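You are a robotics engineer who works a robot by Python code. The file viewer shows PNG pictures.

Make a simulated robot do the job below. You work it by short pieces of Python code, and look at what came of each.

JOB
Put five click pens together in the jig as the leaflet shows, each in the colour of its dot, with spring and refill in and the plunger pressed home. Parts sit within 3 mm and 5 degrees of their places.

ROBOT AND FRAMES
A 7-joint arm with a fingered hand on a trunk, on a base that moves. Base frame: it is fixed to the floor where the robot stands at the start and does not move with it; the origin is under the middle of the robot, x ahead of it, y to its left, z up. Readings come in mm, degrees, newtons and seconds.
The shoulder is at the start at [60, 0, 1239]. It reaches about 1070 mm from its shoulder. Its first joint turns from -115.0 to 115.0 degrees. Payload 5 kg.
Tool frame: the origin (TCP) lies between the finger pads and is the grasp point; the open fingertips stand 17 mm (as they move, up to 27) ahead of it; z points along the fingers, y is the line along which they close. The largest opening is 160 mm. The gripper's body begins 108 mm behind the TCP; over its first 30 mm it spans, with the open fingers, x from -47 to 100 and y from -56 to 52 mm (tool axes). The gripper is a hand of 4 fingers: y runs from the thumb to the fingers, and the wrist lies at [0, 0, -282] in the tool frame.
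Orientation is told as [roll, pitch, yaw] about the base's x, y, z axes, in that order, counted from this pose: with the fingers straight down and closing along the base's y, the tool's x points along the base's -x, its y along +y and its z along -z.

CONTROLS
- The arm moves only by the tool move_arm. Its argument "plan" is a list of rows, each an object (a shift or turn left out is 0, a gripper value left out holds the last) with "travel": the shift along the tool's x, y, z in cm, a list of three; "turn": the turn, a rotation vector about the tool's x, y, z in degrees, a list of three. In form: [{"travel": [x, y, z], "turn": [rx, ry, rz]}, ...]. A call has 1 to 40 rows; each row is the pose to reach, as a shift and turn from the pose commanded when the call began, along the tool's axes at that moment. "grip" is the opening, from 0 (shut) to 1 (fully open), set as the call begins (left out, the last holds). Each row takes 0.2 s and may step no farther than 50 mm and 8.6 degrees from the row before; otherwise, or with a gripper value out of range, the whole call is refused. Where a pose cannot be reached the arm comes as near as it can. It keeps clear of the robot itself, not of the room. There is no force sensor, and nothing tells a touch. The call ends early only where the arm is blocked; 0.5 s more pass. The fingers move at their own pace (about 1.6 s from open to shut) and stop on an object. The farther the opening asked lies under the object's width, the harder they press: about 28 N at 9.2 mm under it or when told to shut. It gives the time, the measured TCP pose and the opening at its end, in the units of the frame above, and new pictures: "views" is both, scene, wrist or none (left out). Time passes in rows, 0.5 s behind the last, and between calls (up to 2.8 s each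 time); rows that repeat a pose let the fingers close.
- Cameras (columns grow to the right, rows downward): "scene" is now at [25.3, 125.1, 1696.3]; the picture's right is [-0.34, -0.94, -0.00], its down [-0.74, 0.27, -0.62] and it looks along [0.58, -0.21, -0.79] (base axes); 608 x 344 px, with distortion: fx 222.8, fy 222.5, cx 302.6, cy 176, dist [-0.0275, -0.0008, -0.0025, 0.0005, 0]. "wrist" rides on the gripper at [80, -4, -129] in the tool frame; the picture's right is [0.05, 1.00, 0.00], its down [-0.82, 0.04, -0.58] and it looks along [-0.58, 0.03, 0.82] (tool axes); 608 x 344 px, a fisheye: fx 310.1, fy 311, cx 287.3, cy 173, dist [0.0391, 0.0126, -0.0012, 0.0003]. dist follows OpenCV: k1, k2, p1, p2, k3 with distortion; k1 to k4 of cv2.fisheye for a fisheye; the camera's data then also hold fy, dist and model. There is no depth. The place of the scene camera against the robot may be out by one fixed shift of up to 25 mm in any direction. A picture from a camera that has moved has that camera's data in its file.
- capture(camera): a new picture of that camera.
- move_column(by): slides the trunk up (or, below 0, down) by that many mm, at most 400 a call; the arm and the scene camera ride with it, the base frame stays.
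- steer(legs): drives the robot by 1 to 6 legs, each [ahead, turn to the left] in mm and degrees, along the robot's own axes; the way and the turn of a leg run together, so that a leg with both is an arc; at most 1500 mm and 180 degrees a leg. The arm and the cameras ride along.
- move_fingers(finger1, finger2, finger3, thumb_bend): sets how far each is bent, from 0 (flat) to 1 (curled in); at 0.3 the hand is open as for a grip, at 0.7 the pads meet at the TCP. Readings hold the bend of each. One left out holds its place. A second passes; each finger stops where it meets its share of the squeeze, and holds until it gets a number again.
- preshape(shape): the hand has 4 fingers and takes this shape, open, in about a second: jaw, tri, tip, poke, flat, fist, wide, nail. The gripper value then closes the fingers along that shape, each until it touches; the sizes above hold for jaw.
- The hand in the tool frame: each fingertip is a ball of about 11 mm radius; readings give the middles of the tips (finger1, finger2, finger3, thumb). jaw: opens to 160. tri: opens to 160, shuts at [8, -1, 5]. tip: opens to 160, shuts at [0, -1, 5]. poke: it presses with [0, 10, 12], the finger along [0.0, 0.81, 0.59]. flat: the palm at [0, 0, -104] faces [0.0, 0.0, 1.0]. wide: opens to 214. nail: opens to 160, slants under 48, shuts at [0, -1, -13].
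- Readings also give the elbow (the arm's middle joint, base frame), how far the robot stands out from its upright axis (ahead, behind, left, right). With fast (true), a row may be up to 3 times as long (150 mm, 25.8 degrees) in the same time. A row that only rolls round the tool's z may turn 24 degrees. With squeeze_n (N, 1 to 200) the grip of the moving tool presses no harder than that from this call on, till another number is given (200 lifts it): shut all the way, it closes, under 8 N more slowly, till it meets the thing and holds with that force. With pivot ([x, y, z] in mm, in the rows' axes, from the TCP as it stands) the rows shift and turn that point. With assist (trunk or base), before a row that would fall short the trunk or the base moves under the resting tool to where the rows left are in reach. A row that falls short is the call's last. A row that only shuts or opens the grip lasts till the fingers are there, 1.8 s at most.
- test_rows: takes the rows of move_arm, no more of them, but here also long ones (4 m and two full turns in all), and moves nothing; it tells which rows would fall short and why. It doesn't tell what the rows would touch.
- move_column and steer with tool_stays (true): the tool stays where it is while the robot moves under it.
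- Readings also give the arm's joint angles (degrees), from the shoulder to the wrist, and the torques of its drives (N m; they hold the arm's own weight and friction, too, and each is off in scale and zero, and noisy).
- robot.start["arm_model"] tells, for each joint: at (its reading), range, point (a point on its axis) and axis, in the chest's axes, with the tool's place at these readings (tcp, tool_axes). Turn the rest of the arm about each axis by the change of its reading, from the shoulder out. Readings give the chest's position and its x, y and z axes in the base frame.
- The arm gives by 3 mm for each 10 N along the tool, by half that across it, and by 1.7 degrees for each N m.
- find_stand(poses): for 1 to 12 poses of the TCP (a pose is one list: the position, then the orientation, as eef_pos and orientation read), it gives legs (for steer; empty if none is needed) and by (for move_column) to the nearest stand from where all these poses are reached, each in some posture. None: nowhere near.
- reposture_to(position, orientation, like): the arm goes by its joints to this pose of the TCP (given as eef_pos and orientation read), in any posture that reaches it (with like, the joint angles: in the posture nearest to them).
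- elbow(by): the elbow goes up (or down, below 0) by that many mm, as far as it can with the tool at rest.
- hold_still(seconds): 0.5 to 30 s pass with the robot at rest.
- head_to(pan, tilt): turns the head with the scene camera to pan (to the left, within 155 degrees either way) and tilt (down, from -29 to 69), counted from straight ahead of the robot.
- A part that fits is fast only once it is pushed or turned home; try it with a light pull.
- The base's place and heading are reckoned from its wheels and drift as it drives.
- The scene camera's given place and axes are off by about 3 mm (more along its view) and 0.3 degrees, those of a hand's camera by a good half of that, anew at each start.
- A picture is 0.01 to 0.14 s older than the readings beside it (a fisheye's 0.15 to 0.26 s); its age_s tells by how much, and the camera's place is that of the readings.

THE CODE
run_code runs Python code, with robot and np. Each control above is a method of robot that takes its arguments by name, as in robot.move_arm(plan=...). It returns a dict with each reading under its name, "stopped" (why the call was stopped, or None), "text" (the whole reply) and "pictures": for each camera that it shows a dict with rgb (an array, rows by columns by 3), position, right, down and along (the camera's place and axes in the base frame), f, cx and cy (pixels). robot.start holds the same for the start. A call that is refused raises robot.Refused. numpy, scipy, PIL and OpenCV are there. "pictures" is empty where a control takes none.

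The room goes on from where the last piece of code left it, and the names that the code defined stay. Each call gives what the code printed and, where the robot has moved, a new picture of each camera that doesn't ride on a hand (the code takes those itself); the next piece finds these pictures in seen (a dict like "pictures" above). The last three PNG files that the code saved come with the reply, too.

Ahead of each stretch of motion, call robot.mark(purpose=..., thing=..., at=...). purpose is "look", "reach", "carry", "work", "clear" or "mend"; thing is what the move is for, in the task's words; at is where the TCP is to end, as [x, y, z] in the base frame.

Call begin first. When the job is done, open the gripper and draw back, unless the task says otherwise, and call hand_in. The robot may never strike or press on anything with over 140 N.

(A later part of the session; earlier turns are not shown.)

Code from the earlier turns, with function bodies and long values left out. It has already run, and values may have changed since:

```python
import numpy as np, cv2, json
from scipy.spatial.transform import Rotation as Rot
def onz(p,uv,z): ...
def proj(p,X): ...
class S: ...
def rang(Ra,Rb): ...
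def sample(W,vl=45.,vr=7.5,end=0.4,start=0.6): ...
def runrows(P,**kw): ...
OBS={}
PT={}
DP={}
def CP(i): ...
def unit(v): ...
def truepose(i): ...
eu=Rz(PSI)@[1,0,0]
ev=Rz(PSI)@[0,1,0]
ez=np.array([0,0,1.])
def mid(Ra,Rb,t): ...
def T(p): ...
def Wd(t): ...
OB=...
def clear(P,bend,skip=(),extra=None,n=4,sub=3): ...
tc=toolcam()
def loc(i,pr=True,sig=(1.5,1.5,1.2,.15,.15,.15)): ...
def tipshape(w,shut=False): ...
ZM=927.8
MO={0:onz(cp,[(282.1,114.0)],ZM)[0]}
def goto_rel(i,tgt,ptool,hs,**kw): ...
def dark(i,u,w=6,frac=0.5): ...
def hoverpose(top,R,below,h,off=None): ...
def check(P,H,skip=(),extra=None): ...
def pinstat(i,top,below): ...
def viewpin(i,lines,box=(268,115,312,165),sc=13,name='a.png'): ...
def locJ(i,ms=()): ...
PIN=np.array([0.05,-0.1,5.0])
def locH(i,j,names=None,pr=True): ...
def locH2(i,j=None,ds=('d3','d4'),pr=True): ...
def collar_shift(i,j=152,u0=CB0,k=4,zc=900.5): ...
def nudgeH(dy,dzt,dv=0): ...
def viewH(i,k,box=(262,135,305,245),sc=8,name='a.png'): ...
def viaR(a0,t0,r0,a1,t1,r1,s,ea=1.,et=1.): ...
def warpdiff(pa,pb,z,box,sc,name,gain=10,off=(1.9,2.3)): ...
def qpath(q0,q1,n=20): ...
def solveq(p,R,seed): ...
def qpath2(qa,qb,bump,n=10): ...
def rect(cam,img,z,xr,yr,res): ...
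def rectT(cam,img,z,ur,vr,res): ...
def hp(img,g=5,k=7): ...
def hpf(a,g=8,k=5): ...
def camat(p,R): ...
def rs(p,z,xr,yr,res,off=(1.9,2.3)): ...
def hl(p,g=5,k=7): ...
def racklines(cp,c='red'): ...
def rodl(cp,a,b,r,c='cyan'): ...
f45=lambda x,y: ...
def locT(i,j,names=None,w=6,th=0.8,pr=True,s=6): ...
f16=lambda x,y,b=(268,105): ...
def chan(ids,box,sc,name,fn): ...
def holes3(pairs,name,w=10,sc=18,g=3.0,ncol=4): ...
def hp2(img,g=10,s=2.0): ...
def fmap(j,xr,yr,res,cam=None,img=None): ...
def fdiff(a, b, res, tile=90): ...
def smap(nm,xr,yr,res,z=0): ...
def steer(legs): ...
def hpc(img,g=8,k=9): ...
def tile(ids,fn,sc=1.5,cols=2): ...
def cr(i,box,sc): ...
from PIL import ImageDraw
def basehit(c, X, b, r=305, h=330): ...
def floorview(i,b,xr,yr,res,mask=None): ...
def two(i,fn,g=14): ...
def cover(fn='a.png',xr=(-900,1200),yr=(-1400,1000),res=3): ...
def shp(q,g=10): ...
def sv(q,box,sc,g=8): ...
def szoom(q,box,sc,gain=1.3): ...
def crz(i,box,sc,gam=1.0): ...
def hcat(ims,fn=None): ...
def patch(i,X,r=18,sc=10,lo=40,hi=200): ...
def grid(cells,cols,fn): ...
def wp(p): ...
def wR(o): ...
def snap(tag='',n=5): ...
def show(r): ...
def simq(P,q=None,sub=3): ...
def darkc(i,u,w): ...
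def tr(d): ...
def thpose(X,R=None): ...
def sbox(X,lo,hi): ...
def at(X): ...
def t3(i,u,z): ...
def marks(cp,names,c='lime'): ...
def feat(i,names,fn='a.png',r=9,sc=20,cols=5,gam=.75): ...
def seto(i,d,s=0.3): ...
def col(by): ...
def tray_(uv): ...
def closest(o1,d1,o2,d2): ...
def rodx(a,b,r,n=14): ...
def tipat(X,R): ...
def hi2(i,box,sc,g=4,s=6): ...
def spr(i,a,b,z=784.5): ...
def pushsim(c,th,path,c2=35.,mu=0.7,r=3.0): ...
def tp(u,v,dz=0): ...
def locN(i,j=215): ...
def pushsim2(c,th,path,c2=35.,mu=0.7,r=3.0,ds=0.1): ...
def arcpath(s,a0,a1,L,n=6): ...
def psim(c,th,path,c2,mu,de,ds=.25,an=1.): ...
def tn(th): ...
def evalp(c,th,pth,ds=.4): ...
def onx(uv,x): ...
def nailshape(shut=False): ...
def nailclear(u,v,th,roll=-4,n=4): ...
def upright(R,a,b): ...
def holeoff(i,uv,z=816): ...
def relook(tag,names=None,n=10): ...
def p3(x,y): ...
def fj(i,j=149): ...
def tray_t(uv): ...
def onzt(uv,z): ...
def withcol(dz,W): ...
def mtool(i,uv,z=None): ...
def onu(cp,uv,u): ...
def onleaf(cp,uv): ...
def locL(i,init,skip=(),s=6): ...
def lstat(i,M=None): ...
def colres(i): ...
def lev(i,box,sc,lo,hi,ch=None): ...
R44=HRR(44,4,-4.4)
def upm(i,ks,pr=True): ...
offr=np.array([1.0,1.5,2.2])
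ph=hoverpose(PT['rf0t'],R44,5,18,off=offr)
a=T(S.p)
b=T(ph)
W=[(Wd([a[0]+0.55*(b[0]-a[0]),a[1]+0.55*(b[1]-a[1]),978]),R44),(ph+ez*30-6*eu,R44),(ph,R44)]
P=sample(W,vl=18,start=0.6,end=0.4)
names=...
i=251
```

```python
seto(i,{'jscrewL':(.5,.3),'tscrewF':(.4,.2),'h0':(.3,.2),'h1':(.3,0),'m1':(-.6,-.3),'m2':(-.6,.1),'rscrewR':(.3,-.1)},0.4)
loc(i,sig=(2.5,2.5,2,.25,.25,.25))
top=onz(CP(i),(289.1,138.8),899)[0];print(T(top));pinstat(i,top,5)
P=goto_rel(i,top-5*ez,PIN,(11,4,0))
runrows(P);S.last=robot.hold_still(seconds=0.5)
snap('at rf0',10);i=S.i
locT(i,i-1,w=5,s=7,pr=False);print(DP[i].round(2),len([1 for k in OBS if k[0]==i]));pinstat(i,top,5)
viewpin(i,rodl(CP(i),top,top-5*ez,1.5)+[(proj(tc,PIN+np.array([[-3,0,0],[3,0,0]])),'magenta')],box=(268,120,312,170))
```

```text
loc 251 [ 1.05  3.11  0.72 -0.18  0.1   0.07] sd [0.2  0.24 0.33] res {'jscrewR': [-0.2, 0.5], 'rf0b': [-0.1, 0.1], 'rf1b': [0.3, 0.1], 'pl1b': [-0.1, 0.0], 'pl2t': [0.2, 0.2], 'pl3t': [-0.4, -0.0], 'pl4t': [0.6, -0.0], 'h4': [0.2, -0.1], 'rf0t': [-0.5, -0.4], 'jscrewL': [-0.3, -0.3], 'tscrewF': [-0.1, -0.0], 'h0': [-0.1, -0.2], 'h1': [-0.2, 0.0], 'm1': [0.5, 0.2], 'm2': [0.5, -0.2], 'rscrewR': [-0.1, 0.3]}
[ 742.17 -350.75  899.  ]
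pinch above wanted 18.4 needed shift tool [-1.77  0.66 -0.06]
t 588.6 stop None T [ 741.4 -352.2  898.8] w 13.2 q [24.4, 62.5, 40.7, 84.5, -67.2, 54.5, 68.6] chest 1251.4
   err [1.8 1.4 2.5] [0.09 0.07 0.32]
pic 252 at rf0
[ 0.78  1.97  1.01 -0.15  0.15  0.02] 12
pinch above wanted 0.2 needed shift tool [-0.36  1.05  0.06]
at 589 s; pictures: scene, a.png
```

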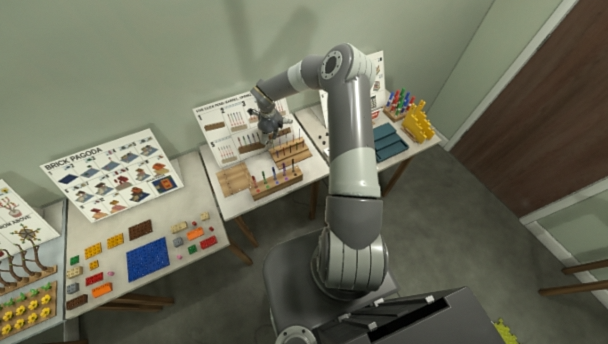

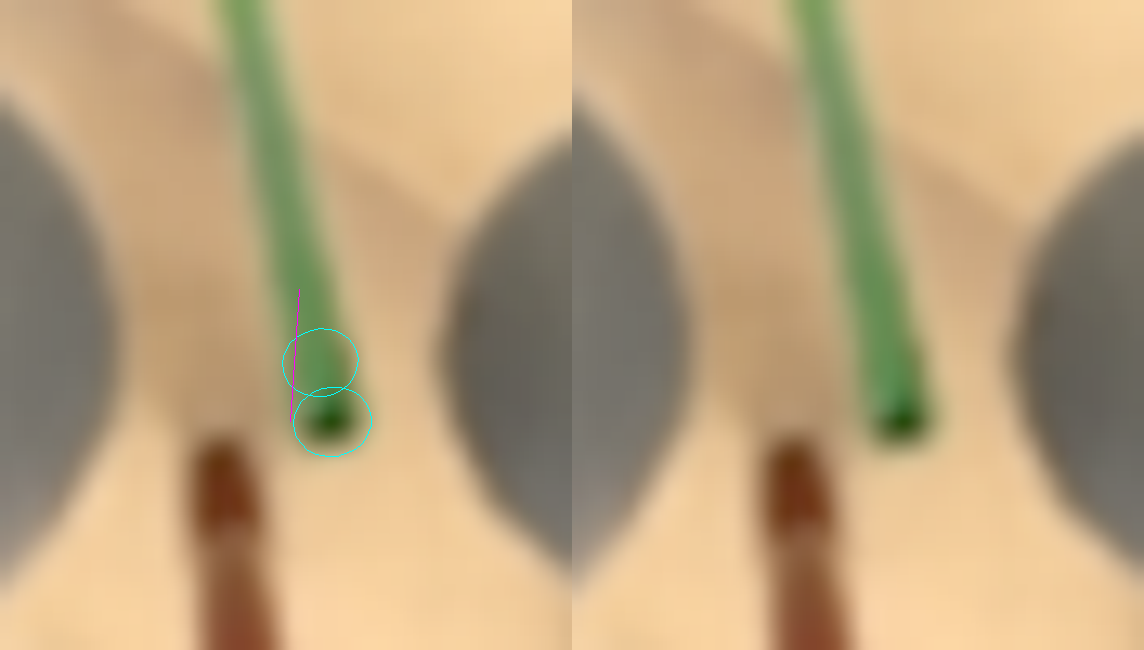

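```python
runrows([(S.p,S.R)]*5,grip=1.2/160,squeeze_n=5);S.last=robot.hold_still(seconds=0.6)
snap('rf0 shut',10);i=S.i
locT(i,i-1,w=5,s=5,pr=False);print(DP[i].round(2),S.last['gripper_width'],S.last['fingertips'])
hcat([crz(k,(255,80,325,180),8,0.8) for k in (i-1,i,212)],'a.png')
```

```text
t 591.0 stop None T [ 741.3 -352.3  898.9] w 0.6 q [24.4, 62.5, 40.7, 84.5, -67.2, 54.5, 68.6] chest 1251.4
   err [1.8 1.3 2.6] [ 0.16 -0.    0.22]
pic 253 rf0 shut
[ 1.06  1.58  1.23 -0.07  0.15 -0.04] 0.6 [[30.3, 101.1, 1.5], [1.0, 8.9, 5.8], [-30.1, 100.9, 1.1], [0.1, -12.5, 4.6]]
at 592 s; pictures: scene, a.png
```

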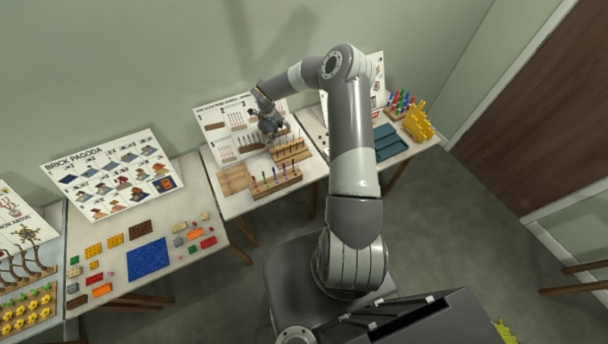

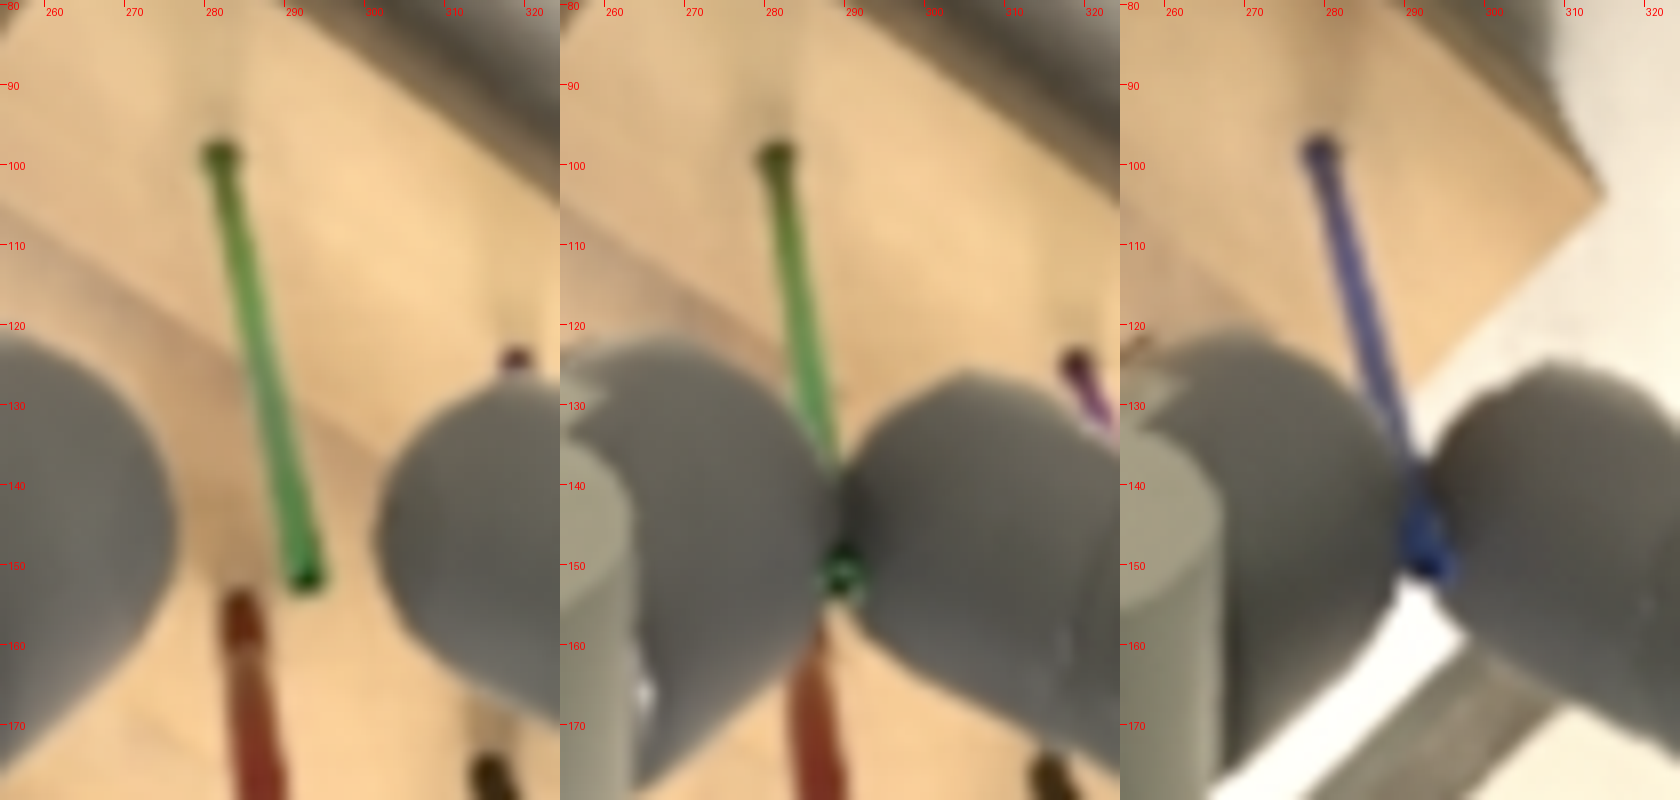

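```python
print(S.pics[212]['tips'],S.pics[212]['tag'],S.pics[213]['tips'])
def heldnow(i,uvtop,bottom,ztop=899.):
    pt,Rt=truepose(i);a=onz(CP(i),uvtop,ztop)[0];d=unit(bottom-a)
    return Rt.T@(a-pt),Rt.T@(a+d*108-pt)
RTOP,TIP=heldnow(253,(289.7,151.5),PT['rf0b']);print(RTOP.round(1),TIP.round(1),proj(tc,TIP))
def refillpath(k,R,h=9,off=np.array([1.0,1.5,2.0])):
    pe=MO[k]+ez*h-R@TIP-off;a=T(S.p);b=T(pe)
    f=lambda s,z:Wd([a[0]+(b[0]-a[0])*s,a[1]+(b[1]-a[1])*s,z])
    return [(S.p+ez*16,S.R),(S.p+ez*34,S.R),(S.p+ez*52,S.R),(f(.12,a[2]+105),mid(S.R,R,.3)),(f(.45,b[2]+6),mid(S.R,R,.7)),(f(.85,b[2]+12),R),(pe,R)],pe
Ru=upright(S.R,RTOP,TIP);print(rang(Ru,S.R))
W,pe=refillpath(1,Ru)
P=sample(W,vl=26,start=0.3,end=0.25)
OB.pop('rf0')
check(P,tipshape(3,True),extra=rodx(RTOP,TIP,1.5)[:11])
clear(P[3:],tipshape(3,True),extra=rodx(RTOP,TIP,1.5),skip=('rack3',))
print(np.array([T(p) for p,_ in P]).round())
```

```text
[[29.7, 119.4, -10.7], [1.0, 9.2, 5.8], [-30.0, 122.1, -12.6], [-0.4, -12.2, 4.3]] rf4 shut [[29.3, 110.4, -4.3], [1.0, 9.2, 5.8], [-29.7, 102.4, 1.8], [0.0, -11.2, 3.9]]
[ 0.2 -0.4  0.3] [ -6.6  -7.2 107.8] [[280.11  89.37]]
0.8782809986158155
q range [ 25.  32.  41.  85. -67.  52.  65.] [ 34.  62.  56. 119. -56.  62.  84.] max step [1.1 2.9 1.5 3.9 1.1 2.1 2.6]
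15 rows; nearest: [(2.0, 'rack3', 'part', 0), (6.8, 'rf1', 'f2tip', 0), (14.8, 'leaflet', 'f1tip', 0), (16.5, 'rack2', 'part', 0)]
every row is in reach
12 rows; nearest: [(7.0, 'bar1', 'part', 11), (14.1, 'rack2', 'part', 0), (20.3, 'rf1', 'f2tip', 0), (27.6, 'rack1', 'part', 0)]
[[ 739. -353.  907.]
 [ 739. -353.  927.]
 [ 739. -353.  951.]
 [ 733. -349.  974.]
 [ 723. -342.  995.]
 [ 710. -333. 1014.]
 [ 695. -323. 1030.]
 [ 677. -312. 1043.]
 [ 658. -299. 1050.]
 [ 638. -286. 1052.]
 [ 617. -272. 1054.]
 [ 597. -259. 1055.]
 [ 581. -248. 1052.]
 [ 572. -242. 1047.]
 [ 567. -239. 1043.]]
at 592 s; pictures: scene
```

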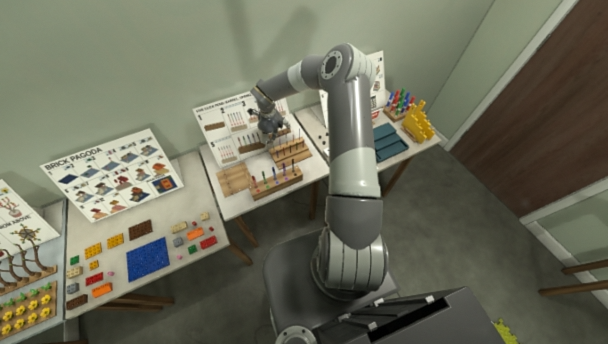

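```python
robot.mark(purpose='carry',thing='green refill',at=[float(x) for x in MO[1]+ez*14])
runrows(P);S.last=robot.hold_still(seconds=0.5)
snap('rf over green',15);i=S.i
DP[i]=np.array([0.5,1.5,1.5,0,0,0.]);locJ(i,(0,1,2,3,4))
crz(i,(0,0,608,344),3,0.9).save('b.png')
crz(i,(255,65,325,165),12,0.8).save('a.png')
```

```text
t 595.1 stop None T [ 568.9 -239.9 1043.1] w 0.6 q [33.4, 32.3, 56.0, 119.5, -55.9, 51.3, 83.4] chest 1251.5
   err [ 2.4 -0.7  0. ] [ 0.1  -0.06  0.17]
pic 254 rf over green
loc 254 [-0.72  1.52  1.7  -0.13 -0.05 -0.03] sd [0.32 0.33 0.54] res {'jscrewL': [0.0, 0.1], 'd2': [-0.0, -0.2], 'd3': [0.0, -0.0], 'm0': [0.2, -0.1], 'm1': [-0.3, -0.1], 'm2': [-0.4, 0.0], 'm4': [0.5, 0.5]}
at 596 s; pictures: scene, b.png, a.png
```

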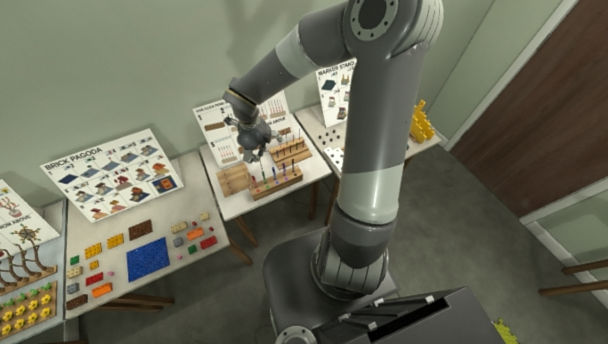

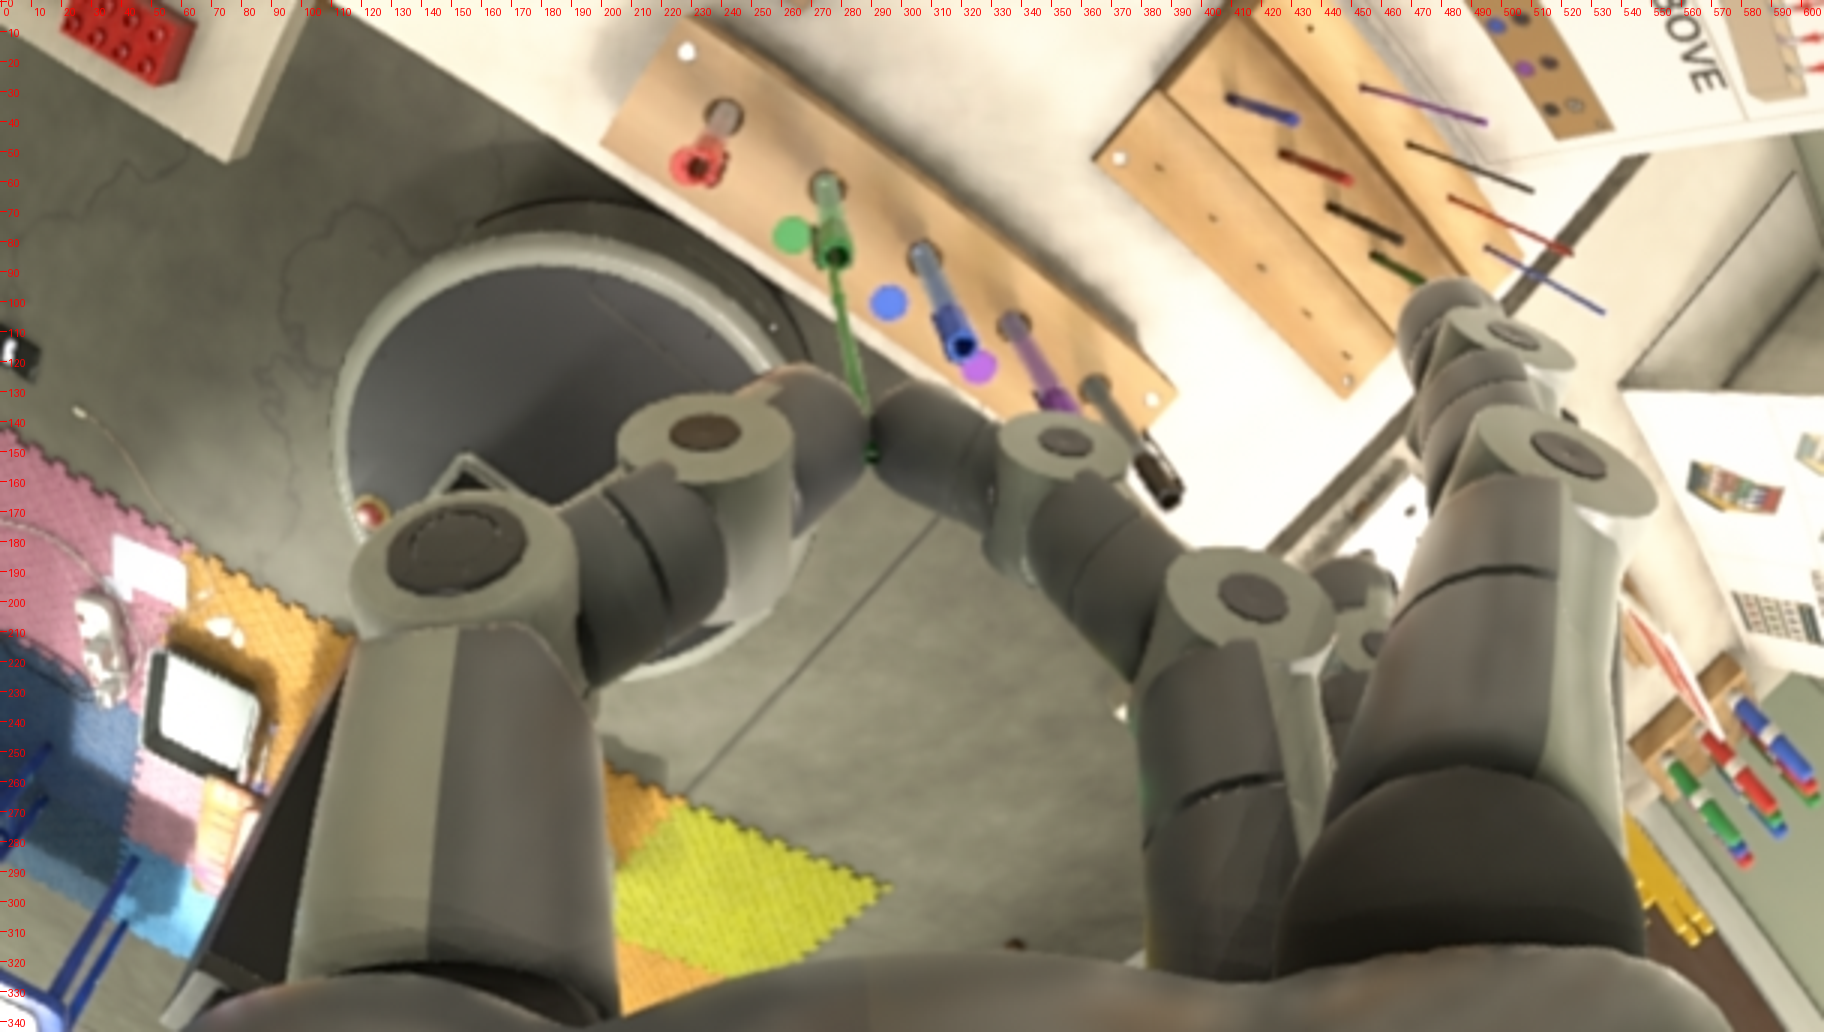

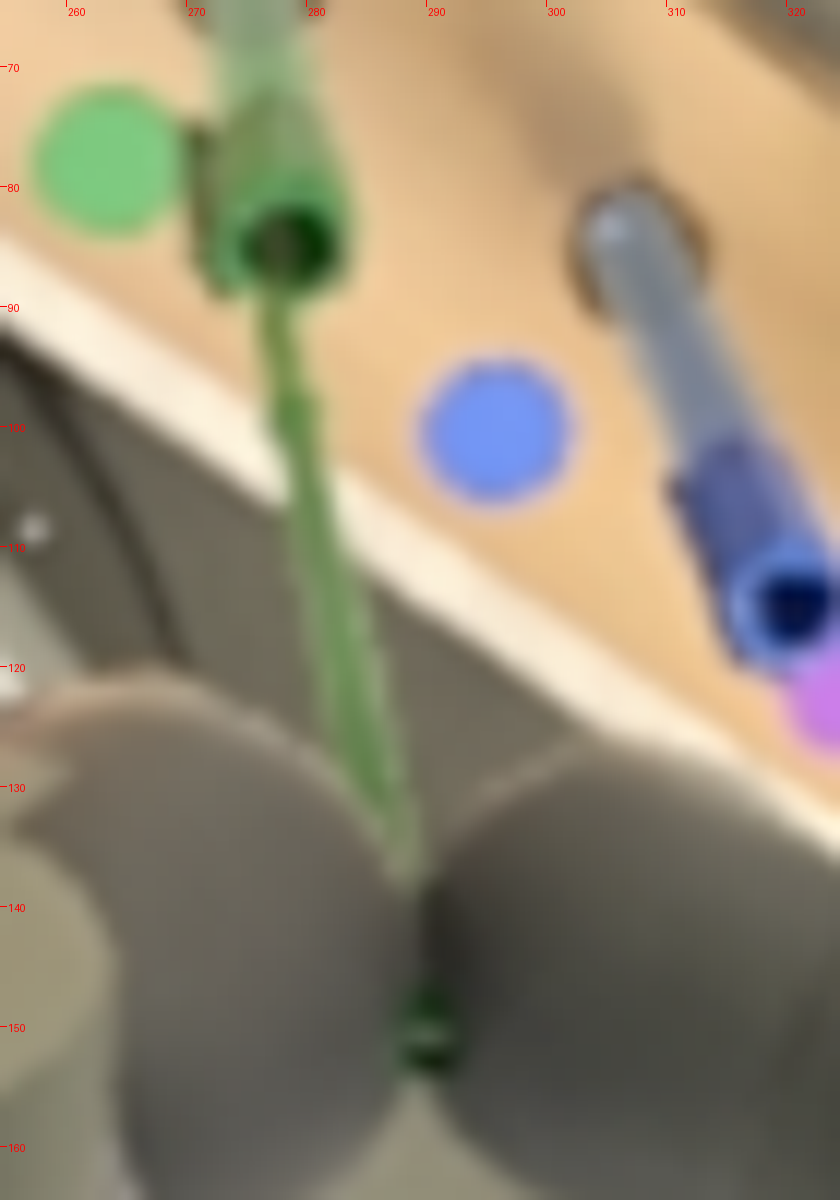

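```python
ks=(213,214,215,216,225,234,254)
cells=[crz(k,(266,74,292,110),16,0.8) for k in ks]
for c,k in zip(cells,ks): ImageDraw.Draw(c).text((200,30),str(k)+' '+S.pics[k]['tag'],fill='red')
grid(cells,4,'a.png')
pt,Rt=truepose(254);print(T(pt),Rt.T@(MO[1]-pt),proj(CP(254),MO[1]))
```

```text
[ 567.63 -238.92 1044.91] [ -5.93  -8.81 116.65] [[278.47  85.  ]]
at 596 s; pictures: a.png
```

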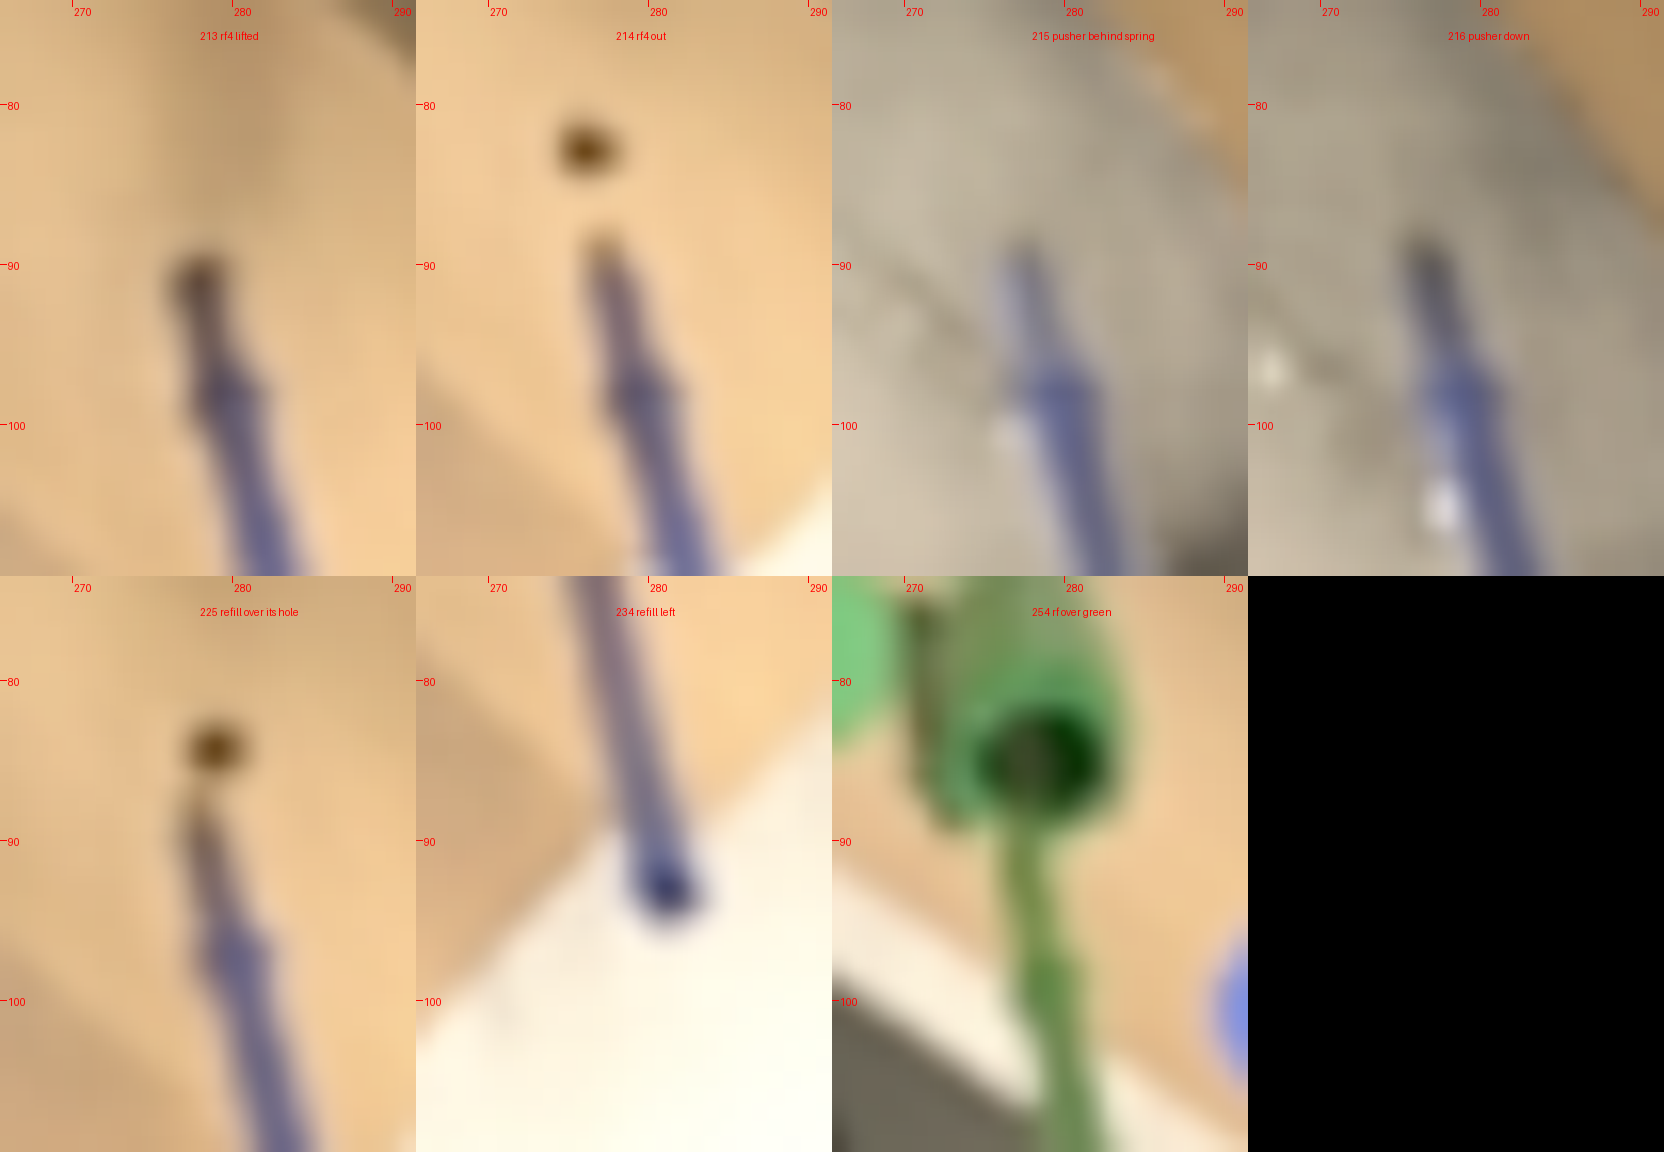

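```python
def heldpx(uvtop,uvcol,ztop=0.4):
    a=onzt(uvtop,ztop);o,d=tray_t(uvcol);w=o-a;bq=w@d;s=-bq+np.sqrt(bq*bq-(w@w-82.**2));c=o+d*s
    return a,a+unit(c-a)*108
def tipstat(i,k):
    pt,Rt=truepose(i);x=pt+Rt@TIP;d=MO[k]-x;ax=Rt@unit(TIP-RTOP)
    print('tip above mouth %.1f'%-d[2],'shift T',(T(MO[k])-T(x))[:2].round(2),'lean deg',np.degrees(np.array([ax@eu,ax@ev])).round(2));return pt,Rt
def tipto(i,k,hs,ups):
    # commanded poses that put the tip h above mouth k, turned by share s towards plumb
    pt,Rt=truepose(i);pc,Rc=S.pics[i]['cmd'];rv=Rot.from_matrix(upright(Rt,RTOP,TIP)@Rt.T).as_rotvec();out=[]
    for h,s in zip(hs,ups):
        dR=Rot.from_rotvec(rv*s).as_matrix();p=MO[k]+ez*h-dR@Rt@TIP;out.append((pc+(p-pt),dR@Rc))
    return out
RTOP,TIP=heldpx((290,151.2),(278.8,98.8));print(RTOP.round(1),TIP.round(1),proj(tc,TIP))
upm(254,(0,2));tipstat(254,1)
P=tipto(254,1,(6,2.5,-2,-8),(.7,1,1,1))
runrows(P);S.last=robot.hold_still(seconds=0.5)
snap('rf in green a',15);i=S.i
DP[i]=DP[i-1].copy();locJ(i,(0,2,4));tipstat(i,1);print(proj(CP(i),MO[1]))
hcat([crz(k,(255,65,325,165),10,0.8) for k in (i-1,i)],'a.png')
```

```text
[ 0.3 -0.2  0.4] [ -6.1 -10.1 107.8] [[276.63  88.72]]
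mouth 0 [ 566.8 -191.7  927.8] -> [ 566.6 -191.6  927.8]
mouth 2 [ 567.6 -283.   927.8] -> [ 567.8 -283.3  927.8]
tip above mouth 8.8 shift T [ 1.61 -1.09] lean deg [-0.8   1.41]
t 596.8 stop None T [ 568.3 -237.1 1027.5] w 0.6 q [30.0, 33.0, 53.1, 120.3, -58.6, 49.2, 87.8] chest 1251.5
   err [1.6 0.3 1.1] [0.27 0.07 0.18]
pic 255 rf in green a
loc 255 [-1.44  0.64  2.43 -0.1   0.01 -0.18] sd [0.3  0.33 0.52] res {'jscrewL': [-0.0, 0.1], 'd1': [-0.0, -0.0], 'd2': [0.0, -0.1], 'm0': [-0.1, -0.1], 'm2': [0.2, -0.3], 'm4': [-0.1, 0.8]}
tip above mouth -6.2 shift T [-0.13 -1.8 ] lean deg [0.05 0.15]
[[278.83  92.29]]
at 597 s; pictures: scene, a.png
```

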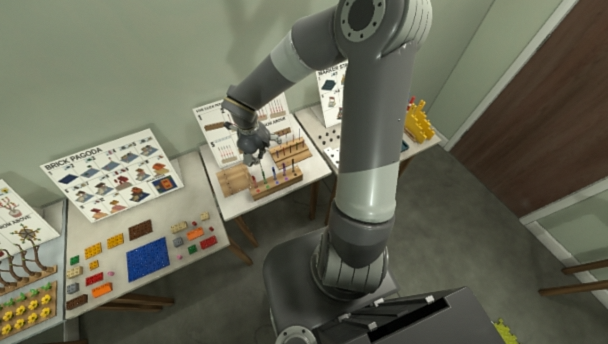

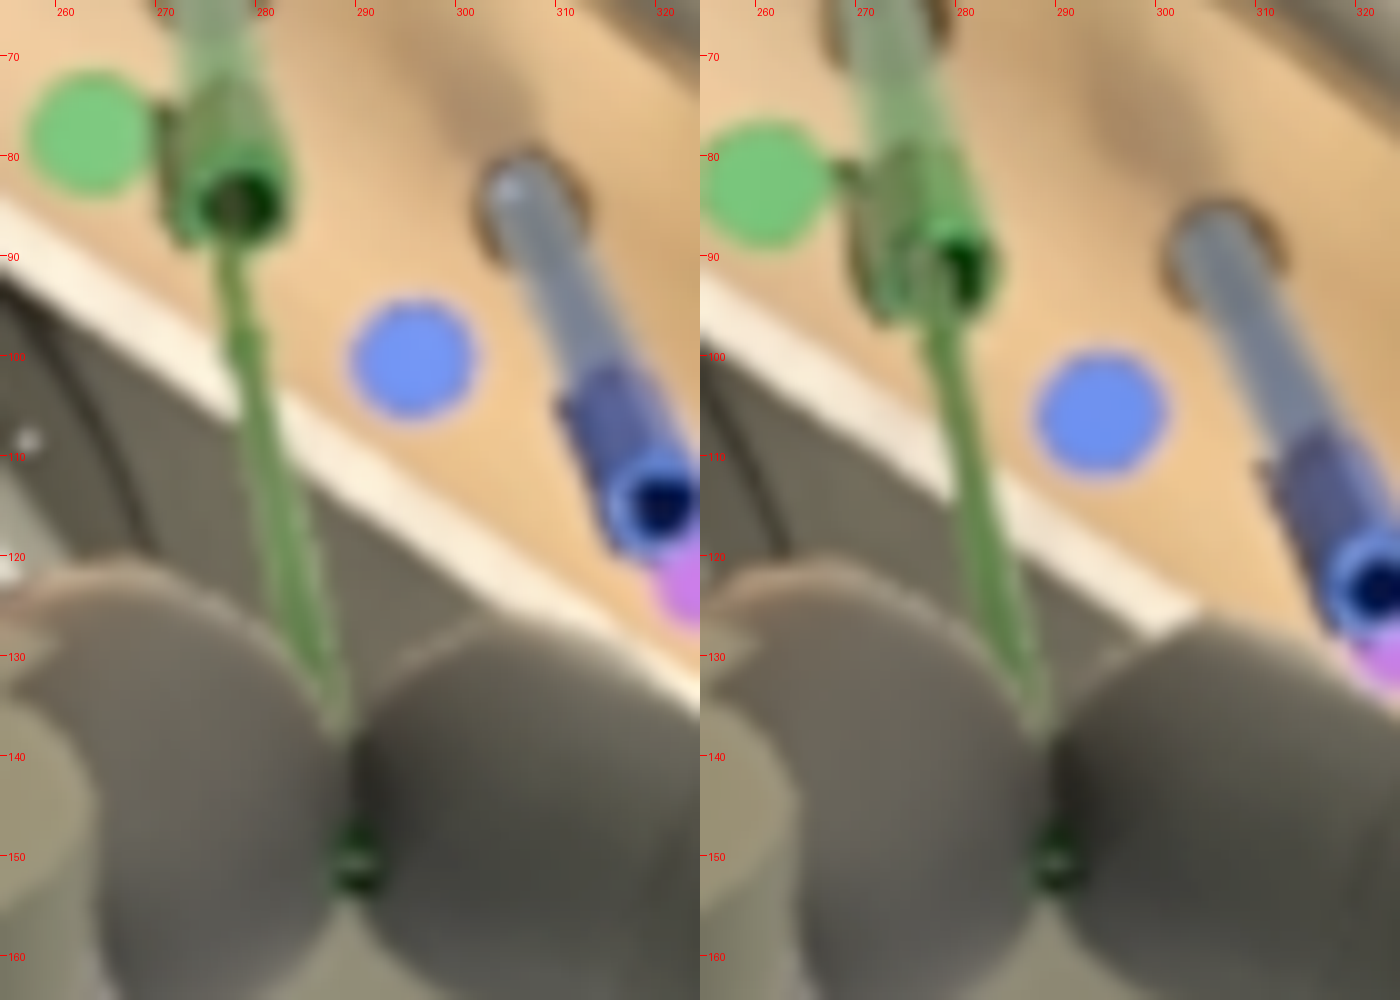

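```python
P=tipto(255,1,(-10,-16,-21.5),(0,0,0))
runrows(P);S.last=robot.hold_still(seconds=0.5)
snap('rf in green b',15);i=S.i
DP[i]=DP[i-1].copy();locJ(i,(0,2,4));tipstat(i,1);print(proj(CP(i),MO[1]))
hcat([crz(k,(255,65,325,165),10,0.8) for k in (i-1,i)],'a.png')
```

```text
t 598.4 stop None T [ 567.  -239.4 1012.5] w 0.6 q [29.4, 35.0, 52.1, 120.6, -61.4, 48.0, 90.4] chest 1251.7
   err [ 0.5 -0.4  1.5] [0.27 0.07 0.18]
pic 256 rf in green b
loc 256 [ 0.05  0.01  2.07 -0.02 -0.03  0.05] sd [0.31 0.33 0.63] res {'jscrewL': [0.2, -0.1], 'd1': [-0.2, -0.0], 'd2': [-0.0, 0.1], 'm0': [-0.4, 0.2], 'm2': [0.4, -0.1]}
tip above mouth -22.3 shift T [-0.56  0.44] lean deg [0.02 0.23]
[[277.45  97.41]]
at 599 s; pictures: scene, a.png
```

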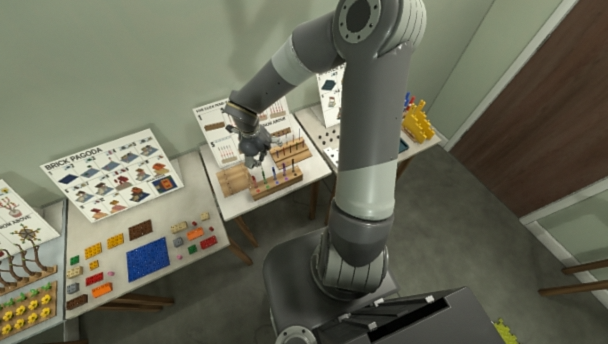

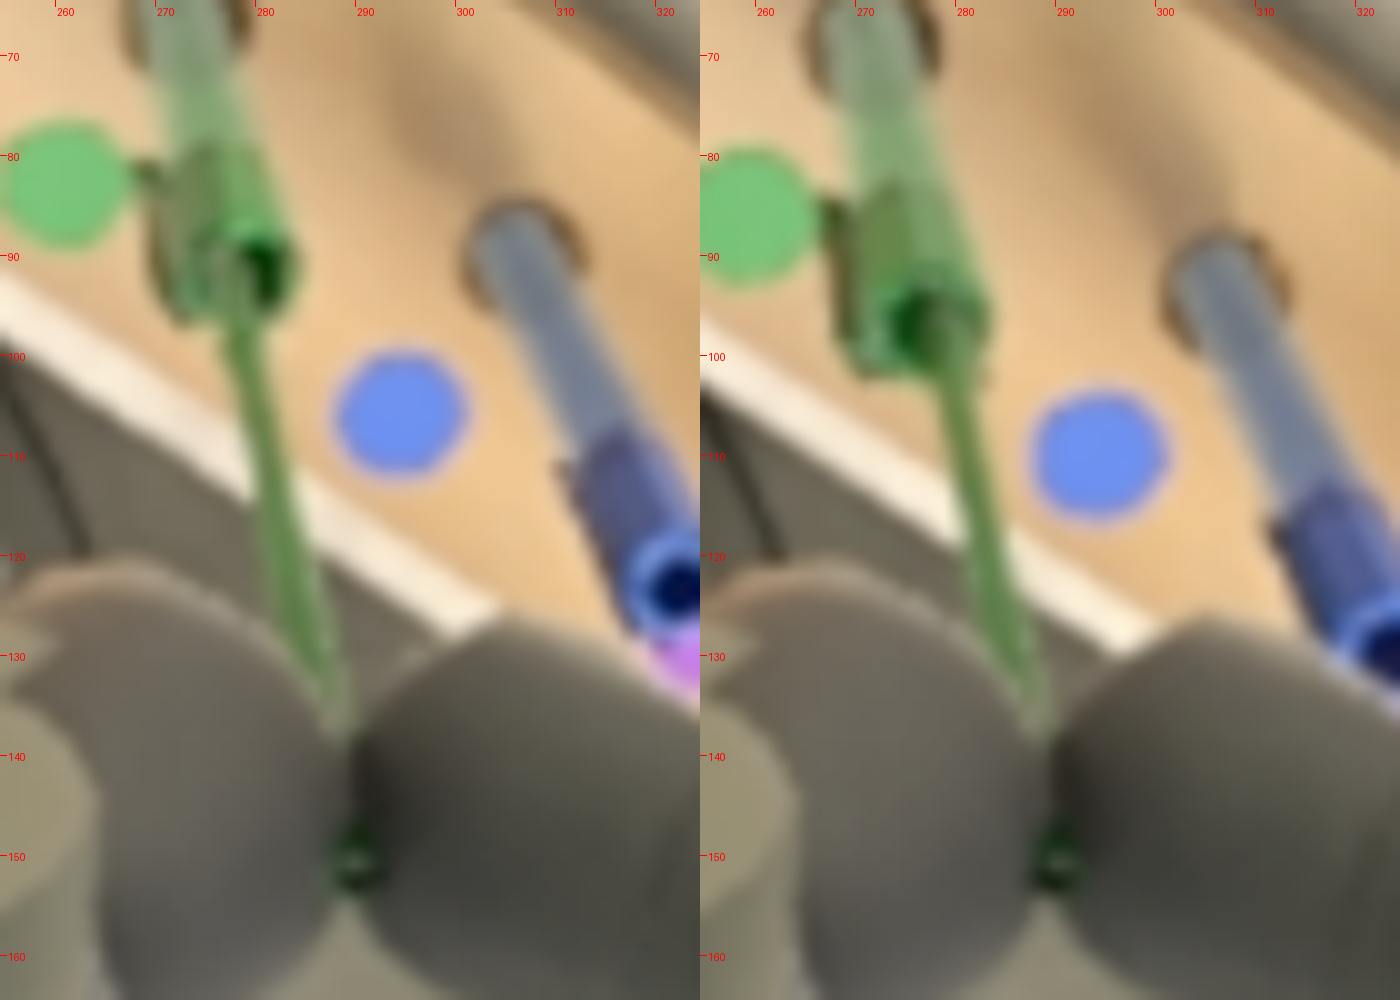

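```python
P=tipto(256,1,(-24,-27.5,-33),(0,0,0))
runrows(P);S.last=robot.hold_still(seconds=0.5)
snap('rf in green c',15);i=S.i
DP[i]=DP[i-1].copy();locJ(i,(0,));tipstat(i,1);print(proj(CP(i),MO[1]))
hcat([crz(k,(255,65,325,165),10,0.8) for k in (i-1,i)],'a.png')
```

```text
t 599.8 stop None T [ 568.2 -237.3 1002.8] w 0.6 q [28.0, 35.8, 50.6, 121.0, -62.6, 46.6, 92.4] chest 1251.7
   err [1.9 1.6 2.5] [0.27 0.07 0.18]
pic 257 rf in green c
loc 257 [-0.75 -0.56  1.01 -0.07 -0.13  0.08] sd [0.36 0.3  0.73] res {'jscrewL': [0.1, -0.0], 'd1': [0.0, -0.0], 'd2': [0.2, -0.0], 'm0': [-0.3, 0.1]}
tip above mouth -33.1 shift T [ 1.1  -1.75] lean deg [0.15 0.17]
[[282.32 101.9 ]]
at 600 s; pictures: scene, a.png
```

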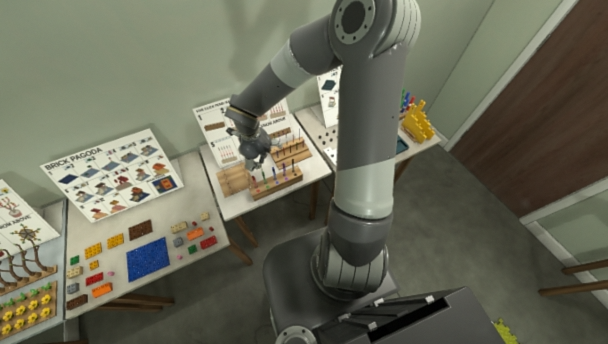

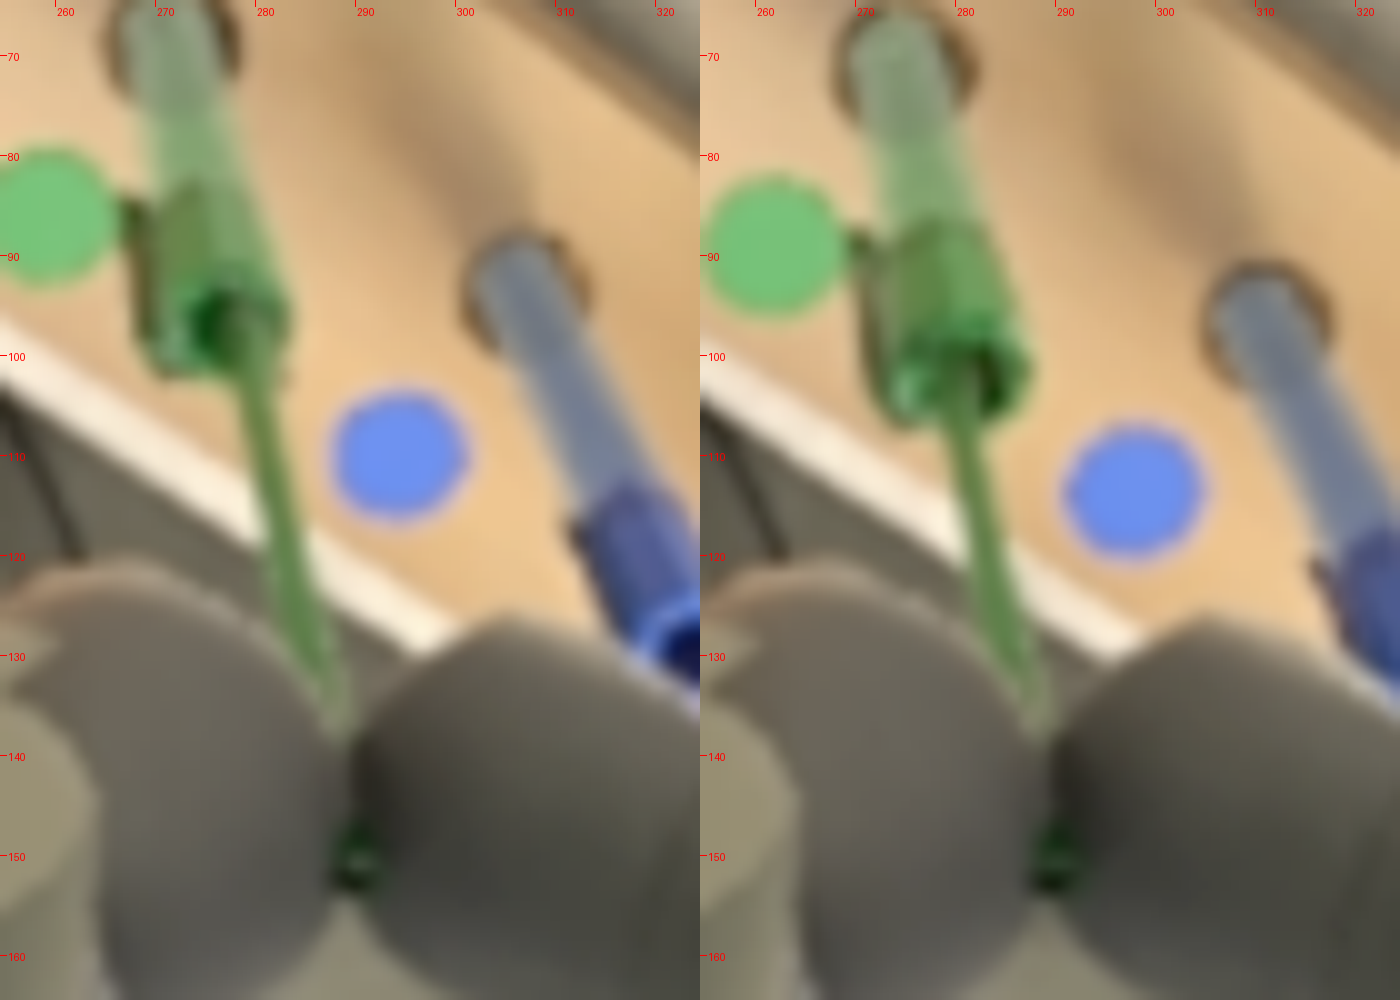

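```python
pt,Rt=truepose(257);print(T(pt))
col(-(pt[2]-944.0));S.last=robot.hold_still(seconds=0.5)
snap('rf in green d',15);i=S.i
DP[i]=DP[i-1].copy();locJ(i,(0,));tipstat(i,1);print(proj(CP(i),MO[1]),T(truepose(i)[0]))
hcat([crz(k,(245,65,335,185),8,0.8) for k in (i-1,i)],'a.png')
```

```text
[ 566.33 -235.91 1003.1 ]
t 601.6 stop None T [ 565.9 -239.   943.4] w 0.6 q [28.1, 35.7, 50.6, 121.0, -62.4, 46.5, 92.3] chest 1193.6
   err [-0.1 -0.5  2.2] [0.27 0.07 0.08]
pic 258 rf in green d
loc 258 [-2.19 -0.6  -7.11  0.72 -0.46  0.02] sd [0.31 0.18 0.68] res {'jscrewL': [0.5, -0.2], 'jscrewR': [-0.2, -0.3], 'm0': [-0.3, 0.5]}
tip above mouth -100.2 shift T [ 2.5  -1.73] lean deg [0.55 0.83]
[[292.94 139.41]] [ 564.18 -237.18  936.03]
at 602 s; pictures: scene, a.png
```

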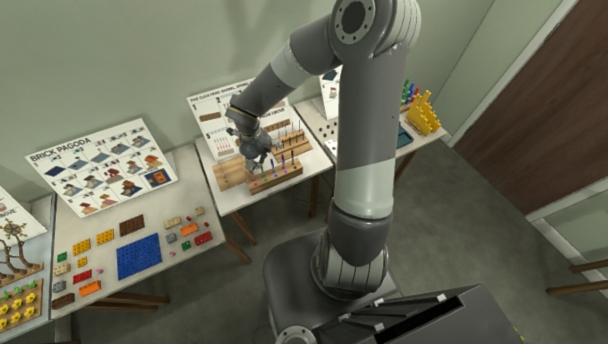

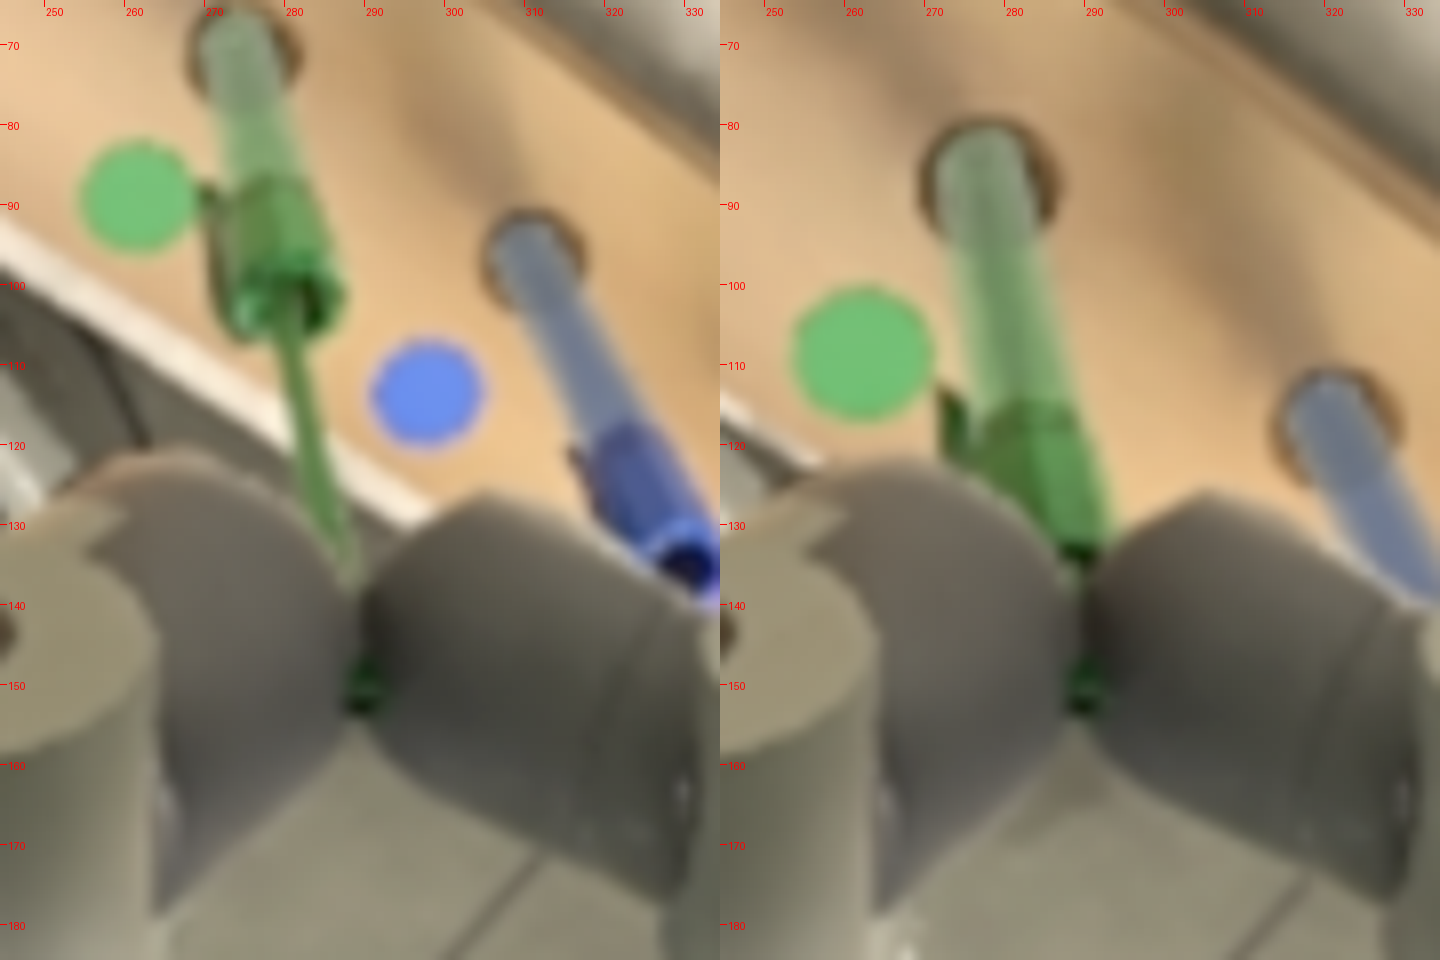

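```python
robot.mark(purpose='clear',thing='green refill',at=[float(x) for x in S.p+ez*25])
runrows([(S.p,S.R)]*2,grip=12/160,squeeze_n=30);S.last=robot.hold_still(seconds=0.5)
snap('rf green released',20);i=S.i
for k in [k for k in OBS if k[0]==258]: del OBS[k]
DP[258]=DP[257].copy();DP[i]=DP[257].copy()
crz(i,(0,0,608,344),3,0.9).save('b.png')
hcat([crz(k,(245,65,335,185),8,0.8) for k in (i-1,i)],'a.png')
```

```text
t 603.8 stop None T [ 565.9 -239.   943. ] w 12.1 q [28.1, 35.7, 50.6, 121.0, -62.5, 46.5, 92.3] chest 1193.6
   err [-0.1 -0.5  1.8] [0.2  0.14 0.08]
pic 259 rf green released
at 604 s; pictures: scene, b.png, a.png
```

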